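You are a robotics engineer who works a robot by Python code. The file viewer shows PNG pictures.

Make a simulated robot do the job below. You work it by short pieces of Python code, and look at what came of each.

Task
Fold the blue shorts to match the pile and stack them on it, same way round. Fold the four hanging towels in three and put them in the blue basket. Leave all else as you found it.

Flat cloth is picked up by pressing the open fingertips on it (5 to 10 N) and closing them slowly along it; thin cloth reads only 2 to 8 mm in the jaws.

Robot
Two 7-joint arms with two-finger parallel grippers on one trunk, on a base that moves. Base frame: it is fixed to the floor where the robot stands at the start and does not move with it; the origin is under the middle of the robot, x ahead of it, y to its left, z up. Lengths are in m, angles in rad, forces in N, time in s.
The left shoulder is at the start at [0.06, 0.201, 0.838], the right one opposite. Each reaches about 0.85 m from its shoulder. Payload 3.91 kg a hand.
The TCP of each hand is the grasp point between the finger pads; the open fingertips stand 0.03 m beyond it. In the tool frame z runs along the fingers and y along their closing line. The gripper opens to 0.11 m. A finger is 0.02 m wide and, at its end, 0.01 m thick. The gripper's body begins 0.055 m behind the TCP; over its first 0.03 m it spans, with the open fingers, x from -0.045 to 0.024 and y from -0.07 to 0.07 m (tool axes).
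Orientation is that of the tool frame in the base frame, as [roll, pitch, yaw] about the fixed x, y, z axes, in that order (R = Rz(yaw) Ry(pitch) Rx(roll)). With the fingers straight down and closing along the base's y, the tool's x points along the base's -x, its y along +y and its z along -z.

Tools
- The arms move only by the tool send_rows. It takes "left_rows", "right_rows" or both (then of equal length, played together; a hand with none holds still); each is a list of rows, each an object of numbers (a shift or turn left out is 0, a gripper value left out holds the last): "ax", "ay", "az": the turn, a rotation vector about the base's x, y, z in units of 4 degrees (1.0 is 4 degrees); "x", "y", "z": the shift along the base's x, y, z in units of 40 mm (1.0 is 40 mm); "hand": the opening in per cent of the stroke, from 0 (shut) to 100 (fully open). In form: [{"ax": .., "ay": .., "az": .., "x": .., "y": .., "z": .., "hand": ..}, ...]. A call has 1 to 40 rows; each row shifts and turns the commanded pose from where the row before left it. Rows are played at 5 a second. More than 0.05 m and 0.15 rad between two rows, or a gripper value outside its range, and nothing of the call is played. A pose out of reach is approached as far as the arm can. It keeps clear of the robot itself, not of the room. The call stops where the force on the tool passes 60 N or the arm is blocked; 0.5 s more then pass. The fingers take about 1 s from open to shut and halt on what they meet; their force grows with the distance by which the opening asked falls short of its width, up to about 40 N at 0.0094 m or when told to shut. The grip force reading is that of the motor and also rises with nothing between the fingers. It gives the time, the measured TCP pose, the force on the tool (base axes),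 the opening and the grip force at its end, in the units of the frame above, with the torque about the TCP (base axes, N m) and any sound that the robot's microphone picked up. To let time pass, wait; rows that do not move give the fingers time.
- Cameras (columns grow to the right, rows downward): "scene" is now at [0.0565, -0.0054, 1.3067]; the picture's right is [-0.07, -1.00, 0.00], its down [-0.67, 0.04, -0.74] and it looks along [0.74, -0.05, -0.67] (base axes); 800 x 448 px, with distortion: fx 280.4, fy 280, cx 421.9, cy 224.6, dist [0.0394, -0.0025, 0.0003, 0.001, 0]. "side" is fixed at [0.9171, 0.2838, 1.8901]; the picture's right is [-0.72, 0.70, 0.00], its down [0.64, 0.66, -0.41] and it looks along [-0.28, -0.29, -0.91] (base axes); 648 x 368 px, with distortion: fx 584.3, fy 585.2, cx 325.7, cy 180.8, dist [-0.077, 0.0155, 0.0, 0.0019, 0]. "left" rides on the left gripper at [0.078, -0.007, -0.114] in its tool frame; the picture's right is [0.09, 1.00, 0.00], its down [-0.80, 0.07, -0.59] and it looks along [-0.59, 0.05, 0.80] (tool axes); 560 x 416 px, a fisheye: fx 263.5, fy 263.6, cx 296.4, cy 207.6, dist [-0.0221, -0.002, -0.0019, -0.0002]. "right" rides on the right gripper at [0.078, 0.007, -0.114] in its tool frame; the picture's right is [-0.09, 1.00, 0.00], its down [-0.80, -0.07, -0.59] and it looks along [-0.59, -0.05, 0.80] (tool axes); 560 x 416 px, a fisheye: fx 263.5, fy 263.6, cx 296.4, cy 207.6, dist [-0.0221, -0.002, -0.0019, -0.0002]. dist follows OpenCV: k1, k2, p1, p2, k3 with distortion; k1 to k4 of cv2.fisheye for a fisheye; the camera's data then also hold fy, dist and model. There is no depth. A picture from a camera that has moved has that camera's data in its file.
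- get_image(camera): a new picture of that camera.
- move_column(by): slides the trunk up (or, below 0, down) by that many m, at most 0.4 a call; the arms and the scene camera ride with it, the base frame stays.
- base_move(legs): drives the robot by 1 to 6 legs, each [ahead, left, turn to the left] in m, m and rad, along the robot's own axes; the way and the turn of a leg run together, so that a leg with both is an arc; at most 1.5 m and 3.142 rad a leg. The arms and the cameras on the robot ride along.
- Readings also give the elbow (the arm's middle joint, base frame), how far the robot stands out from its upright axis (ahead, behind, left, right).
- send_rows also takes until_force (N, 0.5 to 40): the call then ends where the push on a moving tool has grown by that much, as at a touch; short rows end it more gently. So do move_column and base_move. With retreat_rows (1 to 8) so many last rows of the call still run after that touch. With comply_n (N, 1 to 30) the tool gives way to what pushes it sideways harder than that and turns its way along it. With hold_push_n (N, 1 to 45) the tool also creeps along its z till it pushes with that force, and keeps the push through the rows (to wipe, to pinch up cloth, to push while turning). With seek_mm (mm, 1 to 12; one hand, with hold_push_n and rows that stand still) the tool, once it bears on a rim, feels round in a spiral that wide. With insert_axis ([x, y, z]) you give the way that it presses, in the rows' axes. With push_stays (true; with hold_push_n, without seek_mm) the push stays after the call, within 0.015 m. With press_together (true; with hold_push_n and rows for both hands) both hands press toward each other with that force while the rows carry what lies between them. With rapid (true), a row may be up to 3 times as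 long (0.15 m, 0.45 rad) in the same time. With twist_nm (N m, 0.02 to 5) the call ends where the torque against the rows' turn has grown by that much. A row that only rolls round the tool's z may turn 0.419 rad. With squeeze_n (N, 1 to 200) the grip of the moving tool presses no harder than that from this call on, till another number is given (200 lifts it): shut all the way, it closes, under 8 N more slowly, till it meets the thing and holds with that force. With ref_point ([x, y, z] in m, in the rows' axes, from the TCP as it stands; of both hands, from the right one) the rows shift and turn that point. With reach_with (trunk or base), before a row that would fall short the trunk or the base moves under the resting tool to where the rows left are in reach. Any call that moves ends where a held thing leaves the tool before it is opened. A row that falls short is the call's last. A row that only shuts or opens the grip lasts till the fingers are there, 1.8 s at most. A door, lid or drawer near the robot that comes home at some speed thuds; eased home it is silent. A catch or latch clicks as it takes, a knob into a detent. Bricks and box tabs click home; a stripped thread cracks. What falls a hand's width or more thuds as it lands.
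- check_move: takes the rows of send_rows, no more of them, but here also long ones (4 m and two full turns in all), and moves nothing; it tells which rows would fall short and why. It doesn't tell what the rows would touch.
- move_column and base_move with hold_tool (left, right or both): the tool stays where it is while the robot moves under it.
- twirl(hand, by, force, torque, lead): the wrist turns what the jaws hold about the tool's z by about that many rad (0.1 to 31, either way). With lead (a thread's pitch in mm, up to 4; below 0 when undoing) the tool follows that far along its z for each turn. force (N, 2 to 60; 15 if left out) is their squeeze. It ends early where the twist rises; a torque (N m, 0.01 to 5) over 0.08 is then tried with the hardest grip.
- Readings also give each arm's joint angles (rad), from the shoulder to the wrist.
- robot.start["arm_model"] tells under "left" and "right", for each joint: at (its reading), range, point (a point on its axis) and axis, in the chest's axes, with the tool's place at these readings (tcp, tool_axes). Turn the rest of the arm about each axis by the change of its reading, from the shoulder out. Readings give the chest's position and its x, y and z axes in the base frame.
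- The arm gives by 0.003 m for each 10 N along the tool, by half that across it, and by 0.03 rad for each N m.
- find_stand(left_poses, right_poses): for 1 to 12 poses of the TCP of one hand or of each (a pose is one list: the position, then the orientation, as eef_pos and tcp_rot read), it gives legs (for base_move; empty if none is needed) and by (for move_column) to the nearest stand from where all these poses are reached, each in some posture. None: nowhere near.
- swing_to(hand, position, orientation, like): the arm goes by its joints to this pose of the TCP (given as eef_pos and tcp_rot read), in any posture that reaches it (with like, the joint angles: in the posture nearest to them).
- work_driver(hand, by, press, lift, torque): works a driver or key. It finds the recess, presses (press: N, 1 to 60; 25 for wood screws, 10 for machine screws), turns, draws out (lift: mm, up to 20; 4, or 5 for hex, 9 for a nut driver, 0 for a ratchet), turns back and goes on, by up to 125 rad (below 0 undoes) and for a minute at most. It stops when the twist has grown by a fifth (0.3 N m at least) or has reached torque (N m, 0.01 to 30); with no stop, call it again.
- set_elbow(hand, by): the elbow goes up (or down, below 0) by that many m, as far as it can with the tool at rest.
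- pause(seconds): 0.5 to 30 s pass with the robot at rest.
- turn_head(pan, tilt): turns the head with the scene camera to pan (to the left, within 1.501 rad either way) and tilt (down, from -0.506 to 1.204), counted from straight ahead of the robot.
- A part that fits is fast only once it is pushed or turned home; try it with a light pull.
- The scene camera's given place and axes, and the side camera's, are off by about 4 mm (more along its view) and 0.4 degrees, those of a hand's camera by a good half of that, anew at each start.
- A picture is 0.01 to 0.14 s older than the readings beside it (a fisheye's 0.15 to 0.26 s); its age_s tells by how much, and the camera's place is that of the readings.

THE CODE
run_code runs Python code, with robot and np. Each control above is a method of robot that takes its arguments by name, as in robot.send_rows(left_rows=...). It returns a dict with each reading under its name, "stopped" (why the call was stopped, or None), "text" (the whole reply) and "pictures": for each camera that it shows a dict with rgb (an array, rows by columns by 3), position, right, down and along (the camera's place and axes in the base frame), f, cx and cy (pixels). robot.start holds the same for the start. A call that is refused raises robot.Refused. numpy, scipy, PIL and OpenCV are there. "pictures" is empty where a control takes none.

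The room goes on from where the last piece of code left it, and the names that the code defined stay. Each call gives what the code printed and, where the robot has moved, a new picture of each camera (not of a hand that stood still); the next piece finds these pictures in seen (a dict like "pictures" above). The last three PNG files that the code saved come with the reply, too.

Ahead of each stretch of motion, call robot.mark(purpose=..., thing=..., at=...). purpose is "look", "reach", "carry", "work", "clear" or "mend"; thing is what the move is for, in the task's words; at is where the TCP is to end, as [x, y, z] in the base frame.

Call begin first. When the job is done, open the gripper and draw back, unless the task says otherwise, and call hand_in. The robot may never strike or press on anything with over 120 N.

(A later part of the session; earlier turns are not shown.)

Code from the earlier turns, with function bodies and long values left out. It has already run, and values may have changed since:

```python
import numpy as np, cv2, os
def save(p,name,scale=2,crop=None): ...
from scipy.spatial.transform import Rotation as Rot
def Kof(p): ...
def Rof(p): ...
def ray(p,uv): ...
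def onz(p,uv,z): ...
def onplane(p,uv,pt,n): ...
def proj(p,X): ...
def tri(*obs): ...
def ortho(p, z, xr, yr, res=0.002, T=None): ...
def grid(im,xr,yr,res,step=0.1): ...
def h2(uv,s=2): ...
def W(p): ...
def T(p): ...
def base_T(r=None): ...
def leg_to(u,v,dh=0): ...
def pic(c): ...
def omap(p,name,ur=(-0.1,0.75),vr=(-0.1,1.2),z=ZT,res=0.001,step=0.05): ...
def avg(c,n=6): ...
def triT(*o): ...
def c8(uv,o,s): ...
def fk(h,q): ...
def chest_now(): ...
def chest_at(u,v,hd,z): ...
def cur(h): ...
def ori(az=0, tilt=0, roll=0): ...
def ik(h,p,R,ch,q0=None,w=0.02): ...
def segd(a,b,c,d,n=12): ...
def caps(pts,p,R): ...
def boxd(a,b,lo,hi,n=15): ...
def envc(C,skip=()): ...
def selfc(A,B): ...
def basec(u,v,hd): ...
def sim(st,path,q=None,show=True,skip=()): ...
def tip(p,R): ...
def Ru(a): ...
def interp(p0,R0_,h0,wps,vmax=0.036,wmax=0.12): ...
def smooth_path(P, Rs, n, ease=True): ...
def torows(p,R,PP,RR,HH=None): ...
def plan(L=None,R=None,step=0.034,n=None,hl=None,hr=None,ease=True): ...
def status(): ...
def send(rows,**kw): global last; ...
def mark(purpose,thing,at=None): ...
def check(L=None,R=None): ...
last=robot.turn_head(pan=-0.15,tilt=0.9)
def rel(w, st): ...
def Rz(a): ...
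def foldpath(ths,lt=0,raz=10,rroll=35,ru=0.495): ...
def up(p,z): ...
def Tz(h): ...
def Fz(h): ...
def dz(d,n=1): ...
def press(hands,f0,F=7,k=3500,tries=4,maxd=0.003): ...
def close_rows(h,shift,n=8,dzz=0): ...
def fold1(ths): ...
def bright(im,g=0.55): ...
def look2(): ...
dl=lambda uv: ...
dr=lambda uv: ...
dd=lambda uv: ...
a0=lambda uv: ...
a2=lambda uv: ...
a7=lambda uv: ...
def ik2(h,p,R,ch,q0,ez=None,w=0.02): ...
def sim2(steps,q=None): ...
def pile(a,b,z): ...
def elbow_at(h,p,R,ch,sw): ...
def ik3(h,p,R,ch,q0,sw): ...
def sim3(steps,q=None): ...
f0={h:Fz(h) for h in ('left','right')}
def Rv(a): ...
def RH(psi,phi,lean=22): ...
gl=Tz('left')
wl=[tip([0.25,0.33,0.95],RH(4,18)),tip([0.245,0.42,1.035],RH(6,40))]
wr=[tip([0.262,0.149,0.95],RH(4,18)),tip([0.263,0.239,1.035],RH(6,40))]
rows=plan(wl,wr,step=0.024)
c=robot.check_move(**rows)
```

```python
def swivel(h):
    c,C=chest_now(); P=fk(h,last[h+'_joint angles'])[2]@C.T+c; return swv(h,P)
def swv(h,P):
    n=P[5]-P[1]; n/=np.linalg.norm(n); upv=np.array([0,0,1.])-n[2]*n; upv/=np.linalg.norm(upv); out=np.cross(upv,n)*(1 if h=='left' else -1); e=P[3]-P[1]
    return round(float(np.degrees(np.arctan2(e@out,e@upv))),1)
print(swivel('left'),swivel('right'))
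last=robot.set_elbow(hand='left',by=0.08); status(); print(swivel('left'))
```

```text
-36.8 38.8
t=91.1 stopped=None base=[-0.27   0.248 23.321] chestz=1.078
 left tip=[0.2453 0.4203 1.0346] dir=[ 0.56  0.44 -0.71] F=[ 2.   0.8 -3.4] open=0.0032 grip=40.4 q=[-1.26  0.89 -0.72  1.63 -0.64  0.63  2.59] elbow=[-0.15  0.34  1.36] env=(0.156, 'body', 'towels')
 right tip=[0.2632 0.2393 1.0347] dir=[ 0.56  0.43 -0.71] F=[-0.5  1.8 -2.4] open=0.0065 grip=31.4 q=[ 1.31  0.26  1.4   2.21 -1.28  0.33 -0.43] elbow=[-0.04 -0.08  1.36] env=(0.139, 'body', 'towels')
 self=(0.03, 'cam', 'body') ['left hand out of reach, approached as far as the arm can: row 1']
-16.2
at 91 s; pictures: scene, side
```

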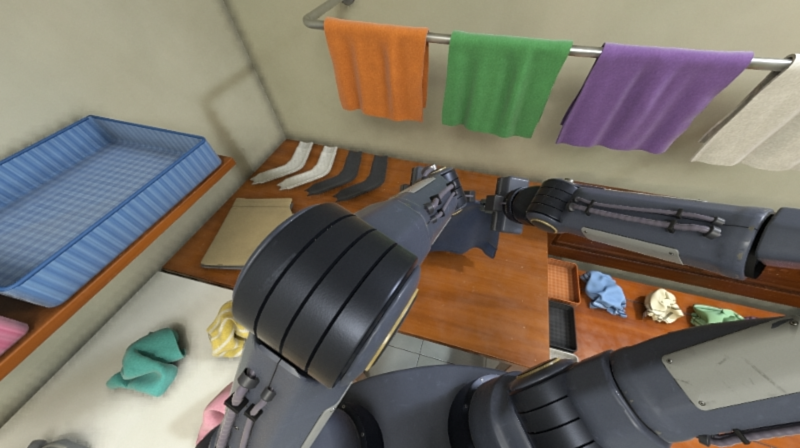

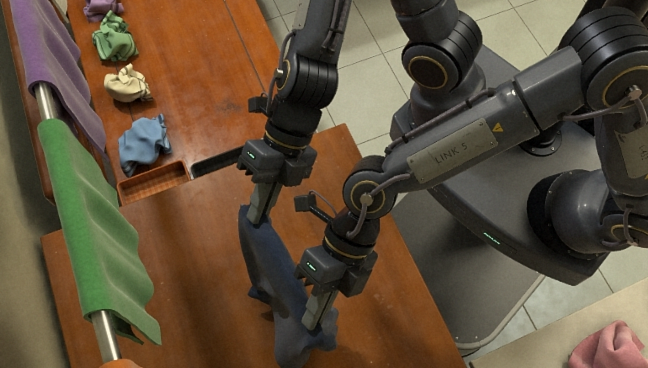

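```python
def track(st,L,Rr,q=None,start=None,step=0.025,every=3,show=True):
    ch=chest_at(*st); q=dict(q or {h:np.array(last[h+'_joint angles']) for h in ('left','right')}); start=start or {h:cur(h) for h in ('left','right')}
    spec={h:w for h,w in (('left',L),('right',Rr)) if w is not None}
    PR={h:([start[h][0]]+[w[0] for w in spec[h]],[start[h][1]]+[w[1] for w in spec[h]]) for h in spec}
    n=int(max(smooth_path(*PR[h],2)[2] for h in spec)/step)+2; PP={h:smooth_path(*PR[h],n,False) for h in spec}; worst=(9,);ws=(9,)
    for i in range(n):
        s='';C={}
        for h in spec:
            p,R=PP[h][0][i],PP[h][1][i]; q[h],e1,e2,pts=ik(h,p,R,ch,q[h]); C[h]=caps(pts,p,R); ec=envc(C[h]); worst=min(worst,ec+(h,))
            s+='%s e%.3f/%.2f q%s sw%.0f elz%.2f %s | '%(h[0],e1,e2,np.round(q[h],1),swv(h,pts),pts[3,2],ec)
        if len(C)==2: sc=selfc(C['left'],C['right']); ws=min(ws,sc); s+=str(sc)
        if show and ((n-1-i)%every==0): print(s)
    print('worst',worst,ws)
    st2=dict(start); st2.update({h:spec[h][-1] for h in spec})
    return q,st2
def pair(pl,psi,phi,lean=22,d=0.1815,leanr=None):
    b=Rz(psi)@np.array([0,-1,0.]); return tip(pl,RH(psi,phi,lean)),tip(np.array(pl)+d*b,RH(psi,phi,leanr or lean))
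stA=(*base_T()*[1,1,57.3],1.078)
for pl,psi,phi in (([0.25,0.50,1.03],8,95),([0.27,0.56,1.03],8,95),([0.25,0.45,1.03],0,95)):
    print(pl,psi); a,b=pair(pl,psi,phi); track(stA,[a],[b])
```

```text
[0.25, 0.5, 1.03] 8
l e0.000/0.00 q[-1.3  0.9 -0.8  1.7 -0.7  0.5  2.7] sw-20 elz1.36 (0.163, 'body', 'towels') | r e0.000/0.00 q[ 1.2  0.3  1.4  2.2 -1.7  0.4 -0.1] sw43 elz1.34 (0.145, 'body', 'towels') | (0.03, 'cam', 'body')
l e0.000/0.00 q[-1.5  1.2 -1.1  1.8 -0.7  0.2  3. ] sw-41 elz1.31 (0.181, 'fing', 'towels') | r e0.000/0.00 q[ 1.2  0.6  1.4  2.3 -2.3  0.7  0.3] sw58 elz1.27 (0.162, 'fing', 'towels') | (0.03, 'cam', 'body')
l e0.000/0.00 q[-1.6  1.5 -1.3  1.9 -0.3 -0.1  3. ] sw-65 elz1.21 (0.181, 'fing', 'towels') | r e0.000/0.00 q[ 1.   0.9  1.3  2.4 -2.7  1.   0.4] sw67 elz1.21 (0.161, 'fing', 'towels') | (0.026, 'up', 'sh')
l e0.000/0.00 q[-1.6  1.8 -1.4  2.   0.  -0.3  3. ] sw-82 elz1.10 (0.182, 'fing', 'towels') | r e0.008/0.09 q[ 1.1  2.   1.8  2.4 -2.8  1.3 -0.9] sw141 elz0.84 (0.161, 'fing', 'towels') | (-0.059, 'up', 'sh')
l e0.000/0.00 q[-1.6  2.  -1.4  2.   0.6 -0.4  2.7] sw-90 elz1.04 (0.184, 'fing', 'towels') | r e0.020/0.21 q[ 1.2  2.   1.7  2.4 -2.8  1.  -1. ] sw138 elz0.84 (0.161, 'fing', 'towels') | (-0.08, 'up', 'sh')
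worst (0.145, 'body', 'towels', 'right') (-0.08, 'up', 'sh')
[0.27, 0.56, 1.03] 8
l e0.000/0.00 q[-1.3  0.9 -0.8  1.7 -0.7  0.5  2.7] sw-20 elz1.36 (0.161, 'body', 'towels') | r e0.000/0.00 q[ 1.2  0.4  1.3  2.2 -1.7  0.4 -0.1] sw44 elz1.34 (0.143, 'body', 'towels') | (0.03, 'cam', 'body')
l e0.000/0.00 q[-1.4  1.2 -1.1  1.8 -0.7  0.1  3. ] sw-41 elz1.31 (0.175, 'fing', 'towels') | r e0.000/0.00 q[ 1.   0.6  1.3  2.3 -2.3  0.8  0.3] sw59 elz1.27 (0.156, 'fing', 'towels') | (0.03, 'cam', 'body')
l e0.000/0.00 q[-1.5  1.5 -1.4  1.9 -0.4 -0.2  3. ] sw-65 elz1.20 (0.171, 'fing', 'towels') | r e0.000/0.00 q[ 0.9  0.9  1.2  2.3 -2.7  1.1  0.4] sw66 elz1.21 (0.151, 'fing', 'towels') | (0.028, 'up', 'sh')
l e0.000/0.00 q[-1.4  1.8 -1.5  2.   0.  -0.4  3. ] sw-82 elz1.11 (0.168, 'fing', 'towels') | r e0.008/0.10 q[ 0.2  0.7  0.5  2.3 -2.8  1.2  0.9] sw38 elz1.31 (0.147, 'fing', 'towels') | (-0.043, 'up', 'sh')
l e0.000/0.00 q[-1.3  2.  -1.5  1.9  0.5 -0.5  2.9] sw-91 elz1.04 (0.166, 'fing', 'towels') | r e0.000/0.00 q[-1.2  1.7 -1.3  2.2 -2.8  1.2  2.6] sw-66 elz1.15 (0.144, 'fing', 'towels') | (-0.066, 'fore', 'fore')
worst (0.143, 'body', 'towels', 'right') (-0.069, 'up', 'up')
[0.25, 0.45, 1.03] 0
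l e0.000/0.00 q[-1.3  0.9 -0.8  1.7 -0.7  0.5  2.7] sw-20 elz1.36 (0.163, 'body', 'towels') | r e0.000/0.00 q[ 1.2  0.3  1.4  2.2 -1.7  0.4 -0.1] sw42 elz1.34 (0.147, 'body', 'towels') | (0.03, 'cam', 'body')
l e0.000/0.00 q[-1.5  1.2 -1.1  1.8 -0.7  0.2  3. ] sw-40 elz1.31 (0.181, 'fing', 'towels') | r e0.000/0.00 q[ 1.2  0.6  1.4  2.4 -2.3  0.7  0.3] sw56 elz1.28 (0.169, 'fing', 'towels') | (0.03, 'cam', 'body')
l e0.000/0.00 q[-1.6  1.5 -1.3  1.9 -0.3 -0.2  3. ] sw-64 elz1.21 (0.181, 'fing', 'towels') | r e0.000/0.00 q[ 1.1  0.8  1.3  2.5 -2.7  1.1  0.4] sw64 elz1.23 (0.174, 'fing', 'towels') | (0.03, 'cam', 'body')
l e0.000/0.00 q[-1.6  1.8 -1.4  2.   0.  -0.3  3. ] sw-81 elz1.11 (0.183, 'fing', 'towels') | r e0.010/0.10 q[ 0.7  0.7  1.   2.5 -2.8  1.4  0.7] sw52 elz1.27 (0.179, 'fing', 'towels') | (-0.052, 'up', 'sh')
l e0.000/0.00 q[-1.6  2.  -1.4  2.   0.6 -0.4  2.8] sw-90 elz1.04 (0.185, 'fing', 'towels') | r e0.000/0.00 q[-1.1  1.7 -1.3  2.5 -2.7  1.4  2.7] sw-71 elz1.13 (0.185, 'fing', 'towels') | (-0.075, 'up', 'sh')
worst (0.147, 'body', 'towels', 'right') (-0.075, 'up', 'sh')
at 91 s; pictures: none, as the robot has not moved
```

```python
def ride(start,st0,st1):
    c,C=chest_at(*st0); c2,C2=chest_at(*st1); return {h:(C2@C.T@(p-c)+c2,C2@C.T@R) for h,(p,R) in start.items()}
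stB=(-0.25,0.24,38,1.078); print(basec(*stB[:3]))
for W1,W2 in ((([0.23,0.53,1.04],-12,42),([0.28,0.62,1.03],-10,82)),(([0.26,0.56,1.04],-6,42),([0.31,0.66,1.03],-4,82))):
    a1,b1=pair(*W1);a2,b2=pair(*W2); print(W1,W2)
    q,s=track(stA,[a1,a2],[b1,b2],every=2)
    s=ride(s,stA,stB); print({h:np.round(v[0]+0.03*v[1][:,2],3) for h,v in s.items()})
```

```text
[0.066, 0.043, 0.132]
([0.23, 0.53, 1.04], -12, 42) ([0.28, 0.62, 1.03], -10, 82)
l e0.000/0.00 q[-1.2  0.8 -0.8  1.8 -0.7  0.4  2.5] sw-13 elz1.38 (0.171, 'body', 'towels') | r e0.000/0.00 q[ 0.9  0.3  1.3  2.3 -1.6  0.6  0.1] sw40 elz1.35 (0.177, 'body', 'towels') | (0.034, 'cam', 'body')
l e0.000/0.00 q[-1.1  0.7 -0.8  1.8 -0.8  0.3  2.4] sw-9 elz1.39 (0.181, 'body', 'towels') | r e0.000/0.00 q[ 0.6  0.4  1.2  2.3 -1.7  0.9  0.4] sw44 elz1.34 (0.207, 'body', 'towels') | (0.038, 'cam', 'body')
l e0.000/0.00 q[-1.   0.6 -0.8  1.9 -0.9  0.1  2.3] sw-5 elz1.39 (0.188, 'body', 'towels') | r e0.000/0.00 q[ 0.3  0.5  1.1  2.2 -1.7  1.1  0.6] sw47 elz1.33 (0.223, 'body', 'towels') | (0.04, 'cam', 'body')
l e0.000/0.00 q[-1.1  0.7 -1.   2.  -0.8 -0.2  2.3] sw-17 elz1.38 (0.191, 'fing', 'towels') | r e0.000/0.00 q[ 0.2  0.6  1.   2.2 -1.8  1.3  0.7] sw48 elz1.32 (0.229, 'fing', 'towels') | (0.038, 'cam', 'body')
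l e0.000/0.00 q[-1.1  0.9 -1.1  2.  -0.6 -0.4  2.2] sw-24 elz1.36 (0.186, 'fing', 'towels') | r e0.000/0.00 q[ 0.   0.7  0.9  2.2 -2.   1.4  0.7] sw48 elz1.31 (0.226, 'fing', 'towels') | (0.038, 'cam', 'body')
l e0.000/0.00 q[-1.   1.  -1.2  2.  -0.5 -0.7  2.2] sw-29 elz1.34 (0.178, 'fing', 'towels') | r e0.000/0.00 q[-0.1  0.8  0.8  2.1 -2.2  1.6  0.8] sw48 elz1.30 (0.219, 'fing', 'towels') | (0.032, 'fore', 'fore')
l e0.000/0.00 q[-0.9  1.  -1.1  2.  -0.3 -0.9  2.2] sw-32 elz1.32 (0.169, 'fing', 'towels') | r e0.000/0.00 q[-0.1  0.9  0.7  2.1 -2.3  1.6  0.8] sw46 elz1.28 (0.206, 'fing', 'towels') | (0.03, 'fore', 'fore')
l e0.000/0.00 q[-0.8  1.1 -1.1  1.9 -0.2 -1.   2.2] sw-33 elz1.29 (0.157, 'fing', 'towels') | r e0.000/0.00 q[-0.2  1.   0.6  2.  -2.5  1.7  0.8] sw44 elz1.26 (0.186, 'fing', 'towels') | (0.029, 'fore', 'fore')
worst (0.157, 'fing', 'towels', 'left') (0.029, 'fore', 'fore')
{'left': array([0.188, 0.739, 1.03 ]), 'right': array([0.203, 0.558, 1.03 ])}
([0.26, 0.56, 1.04], -6, 42) ([0.31, 0.66, 1.03], -4, 82)
l e0.000/0.00 q[-1.2  0.8 -0.7  1.7 -0.7  0.5  2.5] sw-13 elz1.37 (0.157, 'body', 'towels') | r e0.000/0.00 q[ 0.9  0.4  1.2  2.2 -1.6  0.6  0. ] sw44 elz1.34 (0.154, 'body', 'towels') | (0.029, 'cam', 'body')
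l e0.000/0.00 q[-1.1  0.8 -0.7  1.7 -0.8  0.4  2.4] sw-10 elz1.38 (0.156, 'body', 'towels') | r e0.000/0.00 q[ 0.6  0.5  1.2  2.1 -1.7  0.8  0.2] sw48 elz1.32 (0.165, 'body', 'towels') | (0.03, 'cam', 'body')
l e0.000/0.00 q[-0.9  0.7 -0.7  1.7 -0.8  0.3  2.3] sw-6 elz1.38 (0.154, 'body', 'towels') | r e0.000/0.00 q[ 0.4  0.6  1.1  2.1 -1.8  1.   0.4] sw51 elz1.31 (0.171, 'body', 'towels') | (0.031, 'cam', 'body')
l e0.000/0.00 q[-1.   0.8 -0.9  1.8 -0.8  0.   2.3] sw-13 elz1.37 (0.158, 'body', 'towels') | r e0.000/0.00 q[ 0.2  0.7  1.   2.  -1.9  1.1  0.5] sw52 elz1.30 (0.18, 'body', 'towels') | (0.031, 'cam', 'body')
l e0.000/0.00 q[-1.   0.9 -1.1  1.8 -0.6 -0.3  2.3] sw-24 elz1.35 (0.153, 'fing', 'towels') | r e0.000/0.00 q[ 0.1  0.8  0.9  2.  -2.1  1.2  0.6] sw52 elz1.29 (0.176, 'fing', 'towels') | (0.031, 'cam', 'body')
l e0.000/0.00 q[-0.9  1.  -1.2  1.8 -0.4 -0.5  2.3] sw-31 elz1.32 (0.145, 'fing', 'towels') | r e0.000/0.00 q[ 0.   0.9  0.8  2.  -2.3  1.3  0.6] sw51 elz1.28 (0.167, 'fing', 'towels') | (0.029, 'fore', 'fore')
l e0.000/0.00 q[-0.9  1.1 -1.2  1.8 -0.3 -0.7  2.3] sw-36 elz1.30 (0.138, 'fing', 'towels') | r e0.000/0.00 q[-0.   1.   0.7  1.9 -2.5  1.4  0.6] sw50 elz1.26 (0.155, 'fing', 'towels') | (0.023, 'fore', 'fore')
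l e0.000/0.00 q[-0.8  1.2 -1.1  1.8 -0.1 -0.9  2.2] sw-39 elz1.26 (0.131, 'fing', 'towels') | r e0.000/0.00 q[-0.1  1.1  0.6  1.9 -2.6  1.5  0.7] sw49 elz1.24 (0.142, 'fing', 'towels') | (0.023, 'fore', 'fore')
worst (0.131, 'fing', 'towels', 'left') (0.022, 'fore', 'fore')
{'left': array([0.207, 0.786, 1.03 ]), 'right': array([0.241, 0.607, 1.03 ])}
at 91 s; pictures: none, as the robot has not moved
```

```python
def swing_sim(h,st,pose,q,sws):
    ch=chest_at(*st)
    for sw in sws:
        q,e1,e2,pts=ik3(h,pose[0],pose[1],ch,q,sw); print('  sw',sw,'e%.3f/%.2f'%(e1,e2),np.round(q,2),np.round(pts[3],2),envc(caps(pts,pose[0],pose[1])))
    return q
W1,W2=([0.25,0.50,1.04],-11,44),([0.305,0.545,1.035],-9,74)
a1,b1=pair(*W1);a2,b2=pair(*W2)
q,s=track(stA,[a1,a2],[b1,b2],every=3)
q['left']=swing_sim('left',stA,a2,q['left'],[-20,0,20,40,60,80,95,108])
q['right']=swing_sim('right',stA,b2,q['right'],[30,15])
s=ride(s,stA,stB); print({h:np.round(v[0]+0.03*v[1][:,2],3) for h,v in s.items()})
PSI=15.6
P1=pair([0.25,0.82,1.015],12,98); P2=pair(pile(0.205,0.05,1.012),PSI,103)
q,s=track(stB,[P1[0],P2[0]],[P1[1],P2[1]],q,s,every=3)
P3=pair(pile(0.12,0.05,0.91),PSI,80); P4=pair(pile(0.03,0.05,0.818),PSI,55)
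q,s=track(stB,[P3[0],P4[0]],[P3[1],P4[1]],q,s,every=2)
```

```text
l e0.000/0.00 q[-1.1  0.8 -0.8  1.8 -0.8  0.3  2.4] sw-11 elz1.38 (0.166, 'body', 'towels') | r e0.000/0.00 q[ 0.7  0.4  1.2  2.3 -1.7  0.8  0.4] sw44 elz1.34 (0.191, 'body', 'towels') | (0.033, 'cam', 'body')
l e0.000/0.00 q[-1.2  0.8 -1.   1.9 -0.8 -0.1  2.4] sw-20 elz1.37 (0.172, 'fing', 'towels') | r e0.000/0.00 q[ 0.4  0.6  1.1  2.3 -1.9  1.2  0.6] sw47 elz1.33 (0.207, 'fing', 'towels') | (0.033, 'cam', 'body')
l e0.000/0.00 q[-1.2  1.1 -1.2  1.9 -0.5 -0.4  2.4] sw-36 elz1.33 (0.155, 'fing', 'towels') | r e0.000/0.00 q[ 0.2  0.7  0.9  2.3 -2.2  1.4  0.7] sw49 elz1.30 (0.192, 'fing', 'towels') | (0.028, 'fore', 'fore')
l e0.000/0.00 q[-1.1  1.3 -1.2  1.9 -0.2 -0.7  2.4] sw-46 elz1.27 (0.132, 'fing', 'towels') | r e0.000/0.00 q[ 0.2  0.8  0.8  2.2 -2.5  1.5  0.7] sw49 elz1.28 (0.157, 'fing', 'towels') | (0.016, 'fore', 'fore')
worst (0.132, 'fing', 'towels', 'left') (0.016, 'fore', 'fore')
  sw -20 e0.000/0.00 [-0.94  0.98 -0.86  1.89  0.05 -0.66  1.79] [-0.09  0.38  1.33] (0.132, 'fing', 'towels')
  sw 0 e0.000/0.00 [-0.67  0.81 -0.47  1.89  0.22 -0.71  1.33] [-0.1   0.47  1.35] (0.132, 'fing', 'towels')
  sw 20 e0.000/0.00 [-0.29  0.75  0.02  1.89  0.34 -0.79  0.92] [-0.1   0.56  1.33] (0.132, 'fing', 'towels')
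  sw 40 e0.000/0.00 [ 0.08  0.82  0.51  1.89  0.4  -0.9   0.55] [-0.11  0.64  1.29] (0.132, 'fing', 'towels')
  sw 60 e0.000/0.00 [ 0.34  1.    0.89  1.88  0.4  -1.01  0.22] [-0.11  0.7   1.22] (0.081, 'up', 'baskets')
  sw 80 e0.000/0.00 [ 0.49  1.23  1.18  1.88  0.36 -1.12 -0.09] [-0.11  0.73  1.13] (0.036, 'up', 'shelf')
  sw 95 e0.000/0.00 [ 0.55  1.42  1.36  1.88  0.31 -1.19 -0.32] [-0.11  0.74  1.06] (0.033, 'up', 'shelf')
  sw 108 e0.000/0.00 [ 0.58  1.6   1.51  1.88  0.25 -1.25 -0.52] [-0.1   0.72  1.01] (0.071, 'up', 'shelf')
  sw 30 e0.000/0.00 [-0.16  0.68  0.34  2.2  -2.42  1.29  0.97] [0.08 0.12 1.34] (0.157, 'fing', 'towels')
  sw 15 e0.000/0.00 [-0.52  0.65 -0.08  2.2  -2.38  1.13  1.16] [0.02 0.16 1.37] (0.157, 'fing', 'towels')
{'left': array([0.231, 0.673, 1.035]), 'right': array([0.249, 0.492, 1.035])}
l e0.000/0.00 q[ 0.6  1.6  1.5  1.8  0.2 -1.2 -0.5] sw109 elz0.99 (0.067, 'up', 'shelf') | r e0.000/0.00 q[-0.5  0.7 -0.1  2.1 -2.4  1.2  1.2] sw14 elz1.35 (0.175, 'fing', 'towels') | (0.031, 'cam', 'body')
l e0.000/0.00 q[ 0.7  1.7  1.5  1.7 -0.1 -0.9 -0.4] sw114 elz0.95 (0.087, 'body', 'shelf') | r e0.000/0.00 q[-0.5  1.  -0.1  1.9 -2.6  1.3  1.2] sw12 elz1.31 (0.162, 'fing', 'towels') | (0.032, 'cam', 'body')
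l e0.000/0.00 q[ 0.7  1.9  1.6  1.5 -0.5 -0.7 -0.2] sw123 elz0.91 (0.036, 'body', 'shelf') | r e0.000/0.00 q[-0.5  1.2 -0.2  1.6 -2.6  1.3  1.2] sw9 elz1.26 (0.158, 'fing', 'towels') | (0.033, 'cam', 'body')
l e0.000/0.00 q[ 0.7  1.9  1.7  1.3 -0.6 -0.5 -0.1] sw125 elz0.91 (0.004, 'body', 'shelf') | r e0.000/0.00 q[-0.6  1.3 -0.2  1.4 -2.6  1.2  1.1] sw9 elz1.22 (0.148, 'body', 'shelf') | (0.032, 'cam', 'body')
l e0.000/0.00 q[ 0.7  1.9  1.8  1.1 -0.7 -0.3  0. ] sw131 elz0.91 (0.008, 'body', 'shelf') | r e0.000/0.00 q[-0.6  1.4 -0.1  1.1 -2.6  1.1  0.9] sw9 elz1.18 (0.087, 'body', 'shelf') | (0.031, 'cam', 'body')
l e0.000/0.00 q[ 0.6  2.   2.3  0.9 -1.   0.  -0. ] sw154 elz0.90 (0.003, 'body', 'bracket') | r e0.000/0.00 q[-0.6  1.7 -0.1  0.6 -2.5  1.   0.7] sw10 elz1.11 (0.031, 'body', 'shelf') | (0.03, 'cam', 'body')
worst (0.003, 'body', 'bracket', 'left') (0.03, 'cam', 'body')
l e0.000/0.00 q[ 0.8  1.8  1.7  1.  -0.6 -0.2 -0. ] sw123 elz0.93 (0.026, 'body', 'bracket') | r e0.000/0.00 q[-0.6  1.6 -0.1  0.7 -2.4  1.   0.8] sw14 elz1.13 (0.052, 'body', 'shelf') | (0.03, 'cam', 'body')
l e0.000/0.00 q[ 0.9  1.7  1.5  1.2 -0.3 -0.3 -0. ] sw106 elz0.96 (0.053, 'body', 'bracket') | r e0.000/0.00 q[-0.6  1.6  0.   0.8 -2.4  1.   0.8] sw17 elz1.14 (0.073, 'body', 'shelf') | (0.03, 'cam', 'body')
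l e0.000/0.00 q[ 1.   1.5  1.3  1.3 -0.1 -0.4 -0.1] sw94 elz1.00 (0.052, 'up', 'shelf') | r e0.000/0.00 q[-0.6  1.6  0.1  0.9 -2.3  1.   0.8] sw21 elz1.14 (0.093, 'body', 'shelf') | (0.03, 'cam', 'body')
l e0.000/0.00 q[ 1.   1.4  1.1  1.3  0.  -0.4 -0.1] sw82 elz1.03 (0.02, 'up', 'shelf') | r e0.000/0.00 q[-0.6  1.6  0.1  1.  -2.2  1.   0.8] sw24 elz1.14 (0.113, 'body', 'shelf') | (0.03, 'cam', 'body')
l e0.000/0.00 q[ 1.   1.3  1.   1.4  0.2 -0.4 -0.1] sw72 elz1.07 (-0.002, 'up', 'shelf') | r e0.000/0.00 q[-0.6  1.6  0.2  1.  -2.1  0.9  0.7] sw28 elz1.14 (0.133, 'body', 'shelf') | (0.03, 'cam', 'body')
l e0.000/0.00 q[ 0.9  1.2  0.8  1.4  0.3 -0.4 -0.2] sw62 elz1.10 (-0.01, 'fore', 'shelf') | r e0.000/0.00 q[-0.6  1.6  0.3  1.  -2.1  0.9  0.7] sw32 elz1.14 (0.153, 'body', 'shelf') | (0.03, 'cam', 'body')
worst (-0.01, 'fore', 'shelf', 'left') (0.03, 'cam', 'body')
at 91 s; pictures: none, as the robot has not moved
```

```python
def caps(pts,p,R):
    z=R[:,2]; b=p-0.08*z-0.008*R[:,0]
    return [('sh',pts[0],pts[1],.07),('up',pts[1],pts[3],.06),('fore',pts[3],pts[5],.055),('wr',pts[5],p-0.11*z,.048),('body',b-.038*R[:,1],b+.038*R[:,1],.037),('cam',p-0.114*z+.06*R[:,0],p-0.114*z+.08*R[:,0],.025),('fing',p-0.05*z,p+0.02*z,.012)]
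rows=plan([a1,a2],[b1,b2],step=0.025); c=robot.check_move(**rows); print(c['text'])
if 'every' in c['text']:
    mark('carry','blue shorts',a2[0]); send(rows); status(); print(swivel('left'),swivel('right'))
```

```text
every row is in reach
t=94.6 stopped=None base=[-0.27   0.248 23.321] chestz=1.077
 left tip=[0.3044 0.5454 1.0353] dir=[ 0.94  0.22 -0.26] F=[ 2.9  1.1 -3.7] open=0.0032 grip=40.0 q=[-1.17  1.31 -1.28  1.92 -0.21 -0.71  2.48] elbow=[-0.07  0.28  1.26] env=(0.132, 'fing', 'towels')
 right tip=[0.2762 0.3653 1.0356] dir=[ 0.94  0.23 -0.25] F=[-0.7  2.  -2.3] open=0.0061 grip=29.9 q=[ 0.16  0.8   0.74  2.22 -2.48  1.49  0.76] elbow=[0.13 0.08 1.29] env=(0.157, 'fing', 'towels')
 self=(0.01, 'fore', 'fore') ["left joints allow a turn about the tool's z of: [0.698, -4.014]", "right joints allow a turn about the tool's z of: [2.793, -4.189]"]
-49.0 47.1
at 95 s; pictures: scene, right, left, side
```

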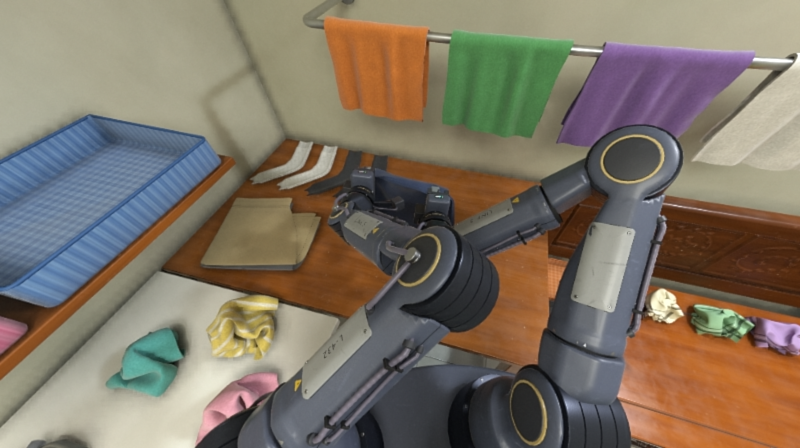

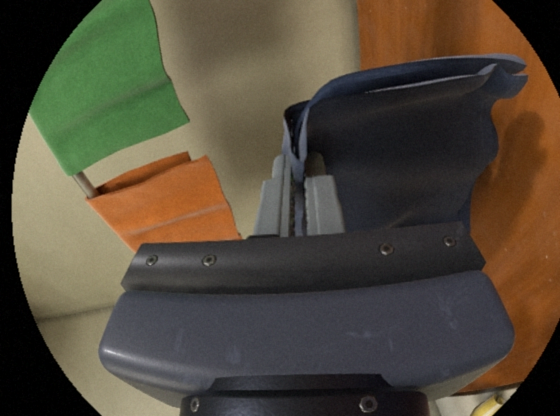

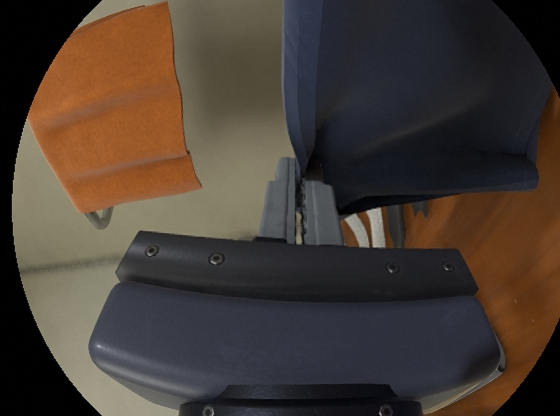

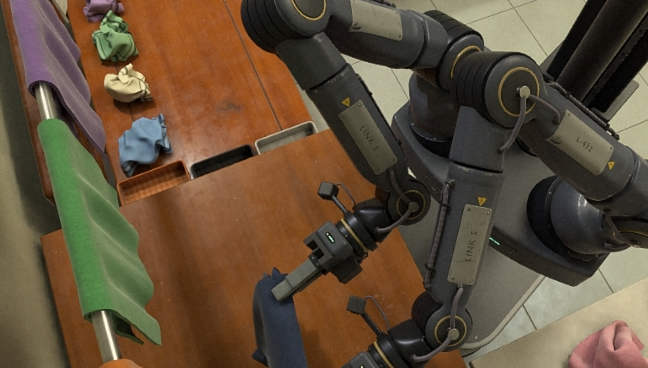

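```python
last=robot.set_elbow(hand='left',by=0.10); status(); print(swivel('left'))
def dev(h,q1):
    q0=np.array(last[h+'_joint angles']); p0,R0_,_=fk(h,q0)
    return max(np.linalg.norm(fk(h,q0+(q1-q0)*t)[0]+0.03*fk(h,q0+(q1-q0)*t)[1][:,2]-p0-0.03*R0_[:,2]) for t in np.linspace(0,1,11))
for sw in (8,15,25):
    q1=ik3('left',*cur('left'),chest_now(),last['left_joint angles'],sw)[0]; print(sw,q1,dev('left',q1))
```

```text
t=98.3 stopped=None base=[-0.27   0.248 23.321] chestz=1.078
 left tip=[0.3046 0.5453 1.0349] dir=[ 0.94  0.22 -0.26] F=[ 3.2  0.9 -4. ] open=0.0032 grip=40.2 q=[-0.85  0.88 -0.7   1.91  0.13 -0.69  1.58] elbow=[-0.09  0.43  1.35] env=(0.132, 'fing', 'towels')
 right tip=[0.2763 0.3658 1.0353] dir=[ 0.94  0.23 -0.25] F=[-0.6  1.5 -2.2] open=0.0061 grip=30.1 q=[ 0.16  0.8   0.74  2.22 -2.48  1.49  0.76] elbow=[0.13 0.08 1.29] env=(0.157, 'fing', 'towels')
 self=(0.026, 'cam', 'body') []
-10.8
8 [-0.5374  0.7582 -0.2826  1.9079  0.2697 -0.739   1.1704] 0.008907432573341499
15 [-0.4002  0.7398 -0.1061  1.9078  0.3103 -0.7686  1.026 ] 0.016139761420929294
25 [-0.1987  0.7429  0.1514  1.9078  0.3552 -0.8169  0.8303] 0.030229215933694032
at 98 s; pictures: scene, side
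```

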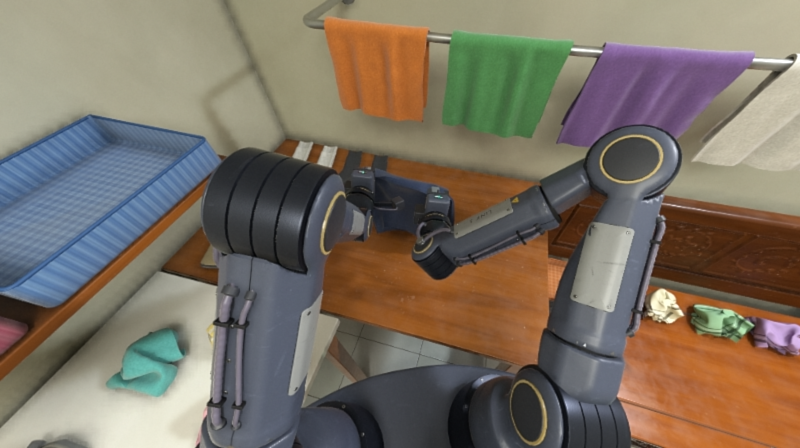

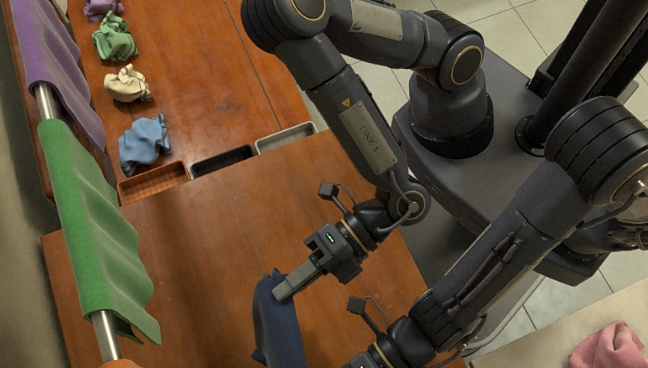

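```python
q1=ik3('left',*cur('left'),chest_now(),last['left_joint angles'],10)[0]
last=robot.swing_to(hand='left',position=list(map(float,last['left_eef_pos'])),orientation=list(map(float,last['left_tcp_rot'])),like=list(map(float,q1)))
print(swivel('left'),last['stopped'],last['left_opening'])
if swivel('left')>3:
    last=robot.set_elbow(hand='left',by=-0.34)
status(); print(swivel('left'))
```

```text
10.0 None 0.0032
t=102.8 stopped=None base=[-0.27   0.248 23.321] chestz=1.078
 left tip=[0.304  0.5467 1.0346] dir=[ 0.94  0.23 -0.26] F=[ 3.1  1.2 -3.6] open=0.0032 grip=39.8 q=[ 0.58  1.56  1.48  1.92  0.27 -1.25 -0.47] elbow=[-0.1   0.73  1.02] env=(0.057, 'up', 'shelf')
 right tip=[0.2761 0.3666 1.0355] dir=[ 0.94  0.23 -0.25] F=[-0.5  1.8 -2.9] open=0.0061 grip=30.7 q=[ 0.16  0.8   0.74  2.22 -2.48  1.5   0.76] elbow=[0.14 0.08 1.29] env=(0.157, 'fing', 'towels')
 self=(0.026, 'cam', 'body') []
105.4
at 103 s; pictures: scene, side
```

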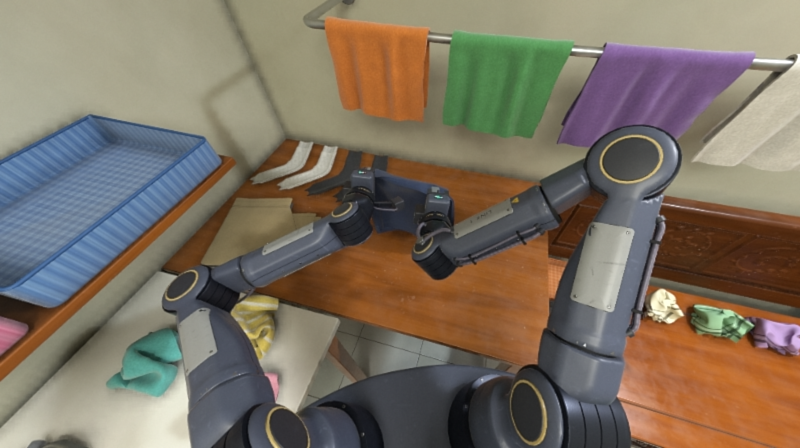

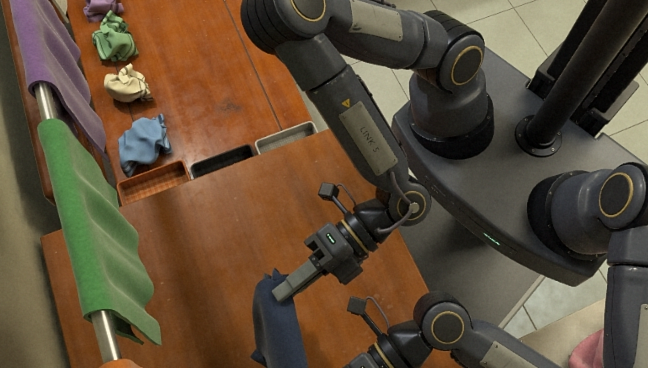

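```python
s=ride({h:cur(h) for h in ('left','right')},stA,stB)
P1=pair([0.25,0.80,1.015],12,96); P2=pair(pile(0.205,0.05,1.012),PSI,102)
q,s=track(stB,[P1[0],P2[0]],[P1[1],P2[1]],None,s,every=3)
q,s=track(stB,[P3[0],P4[0]],[P3[1],P4[1]],q,s,every=3)
mark('carry','blue shorts',[0.21,0.66,1.04])
last=robot.base_move(legs=[leg_to(-0.25,0.24,np.radians(38))]); last=robot.turn_head(pan=0.25,tilt=0.9); status()
```

```text
l e0.000/0.00 q[ 0.6  1.6  1.5  1.9  0.2 -1.2 -0.4] sw107 elz1.00 (0.057, 'up', 'shelf') | r e0.000/0.00 q[ 0.1  0.9  0.7  2.1 -2.6  1.5  0.7] sw48 elz1.27 (0.171, 'up', 'towels') | (0.027, 'cam', 'body')
l e0.000/0.00 q[ 0.7  1.7  1.5  1.7 -0.2 -0.9 -0.3] sw112 elz0.96 (0.085, 'body', 'shelf') | r e0.000/0.00 q[ 0.   1.1  0.5  1.9 -2.8  1.5  0.7] sw47 elz1.23 (0.161, 'fing', 'towels') | (0.029, 'cam', 'body')
l e0.000/0.00 q[ 0.7  1.8  1.5  1.5 -0.4 -0.7 -0.1] sw118 elz0.93 (0.04, 'body', 'shelf') | r e0.000/0.00 q[-0.2  1.2  0.2  1.7 -2.8  1.4  0.9] sw32 elz1.23 (0.159, 'fing', 'towels') | (0.029, 'cam', 'body')
l e0.000/0.00 q[ 0.7  1.8  1.6  1.3 -0.5 -0.5 -0. ] sw120 elz0.93 (0.018, 'body', 'shelf') | r e0.000/0.00 q[-0.3  1.3  0.2  1.4 -2.8  1.3  0.8] sw33 elz1.20 (0.147, 'body', 'shelf') | (0.028, 'cam', 'body')
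l e0.000/0.00 q[ 0.7  1.8  1.7  1.1 -0.7 -0.3  0.1] sw125 elz0.92 (0.023, 'body', 'shelf') | r e0.000/0.00 q[-0.4  1.4  0.3  1.1 -2.8  1.2  0.7] sw33 elz1.16 (0.088, 'body', 'shelf') | (0.027, 'cam', 'body')
l e0.000/0.00 q[ 0.6  1.9  2.1  0.9 -1.  -0.   0.1] sw147 elz0.91 (0.018, 'body', 'bracket') | r e0.000/0.00 q[-0.5  1.7  0.3  0.6 -2.8  1.   0.6] sw34 elz1.10 (0.039, 'body', 'shelf') | (0.025, 'cam', 'body')
worst (0.018, 'body', 'bracket', 'left') (0.025, 'cam', 'body')
l e0.000/0.00 q[ 0.9  1.7  1.5  1.1 -0.5 -0.3  0. ] sw111 elz0.95 (0.055, 'body', 'bracket') | r e0.000/0.00 q[-0.5  1.6  0.3  0.8 -2.7  1.1  0.6] sw39 elz1.11 (0.072, 'body', 'shelf') | (0.025, 'cam', 'body')
l e0.000/0.00 q[ 0.9  1.5  1.2  1.3 -0.2 -0.4 -0. ] sw92 elz1.00 (0.047, 'up', 'shelf') | r e0.000/0.00 q[-0.5  1.6  0.4  0.9 -2.6  1.1  0.6] sw44 elz1.11 (0.103, 'body', 'shelf') | (0.025, 'cam', 'body')
l e0.000/0.00 q[ 1.   1.3  1.   1.4  0.1 -0.4 -0.1] sw75 elz1.06 (0.003, 'up', 'shelf') | r e0.000/0.00 q[-0.4  1.6  0.5  1.  -2.4  1.1  0.6] sw49 elz1.11 (0.132, 'body', 'shelf') | (0.025, 'cam', 'body')
l e0.000/0.00 q[ 0.9  1.2  0.8  1.4  0.3 -0.4 -0.1] sw60 elz1.11 (-0.012, 'fore', 'shelf') | r e0.000/0.00 q[-0.4  1.7  0.6  1.  -2.3  1.1  0.6] sw55 elz1.10 (0.16, 'body', 'shelf') | (0.025, 'cam', 'body')
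worst (-0.012, 'fore', 'shelf', 'left') (0.025, 'cam', 'body')
t=105.5 stopped=None base=[-0.248  0.24  37.933] chestz=1.078
 left tip=[0.2333 0.6697 1.0346] dir=[ 0.85  0.45 -0.26] F=[ 2.9  1.7 -3.7] open=0.0032 grip=39.4 q=[ 0.58  1.56  1.48  1.92  0.27 -1.25 -0.47] elbow=[-0.21  0.75  1.02] env=(0.043, 'up', 'shelf')
 right tip=[0.2504 0.4887 1.0355] dir=[ 0.85  0.45 -0.25] F=[-0.9  1.4 -2.3] open=0.0061 grip=30.8 q=[ 0.16  0.8   0.74  2.22 -2.48  1.5   0.76] elbow=[0.18 0.17 1.29] env=(0.174, 'up', 'towels')
 self=(0.026, 'cam', 'body') []
at 106 s; pictures: scene, right, left, side
```

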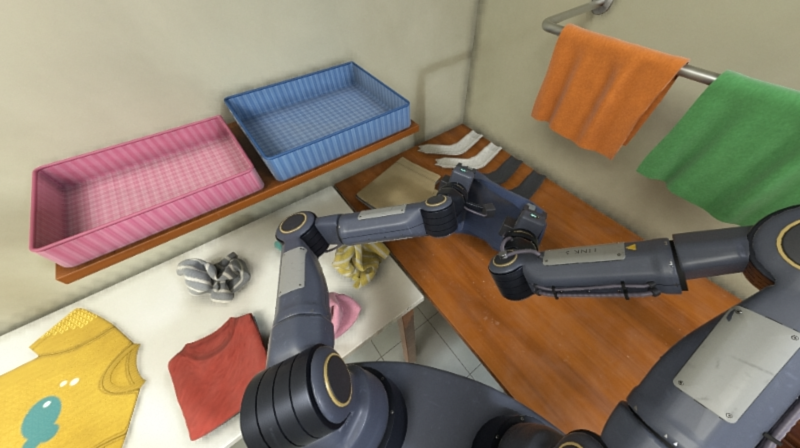

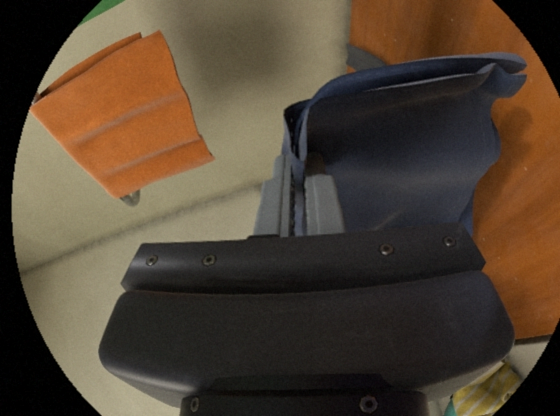

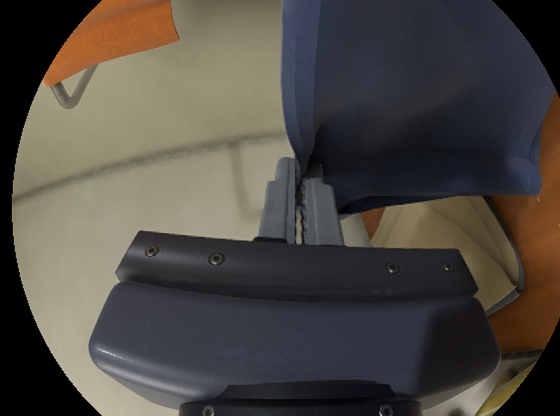

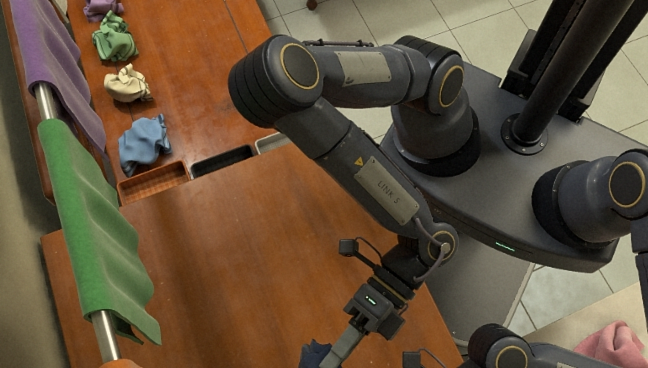

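```python
S8=avg('scene');L8=avg('left');R8=avg('right');D8=avg('side')
save(bright(S8['rgb']),'a.png',8,(410,140,570,280)); save(bright(L8['rgb']),'b.png',4,(270,0,560,300)); save(bright(R8['rgb']),'c.png',4,(270,0,560,300))
```

```text
at 107 s; pictures: a.png, b.png, c.png
```

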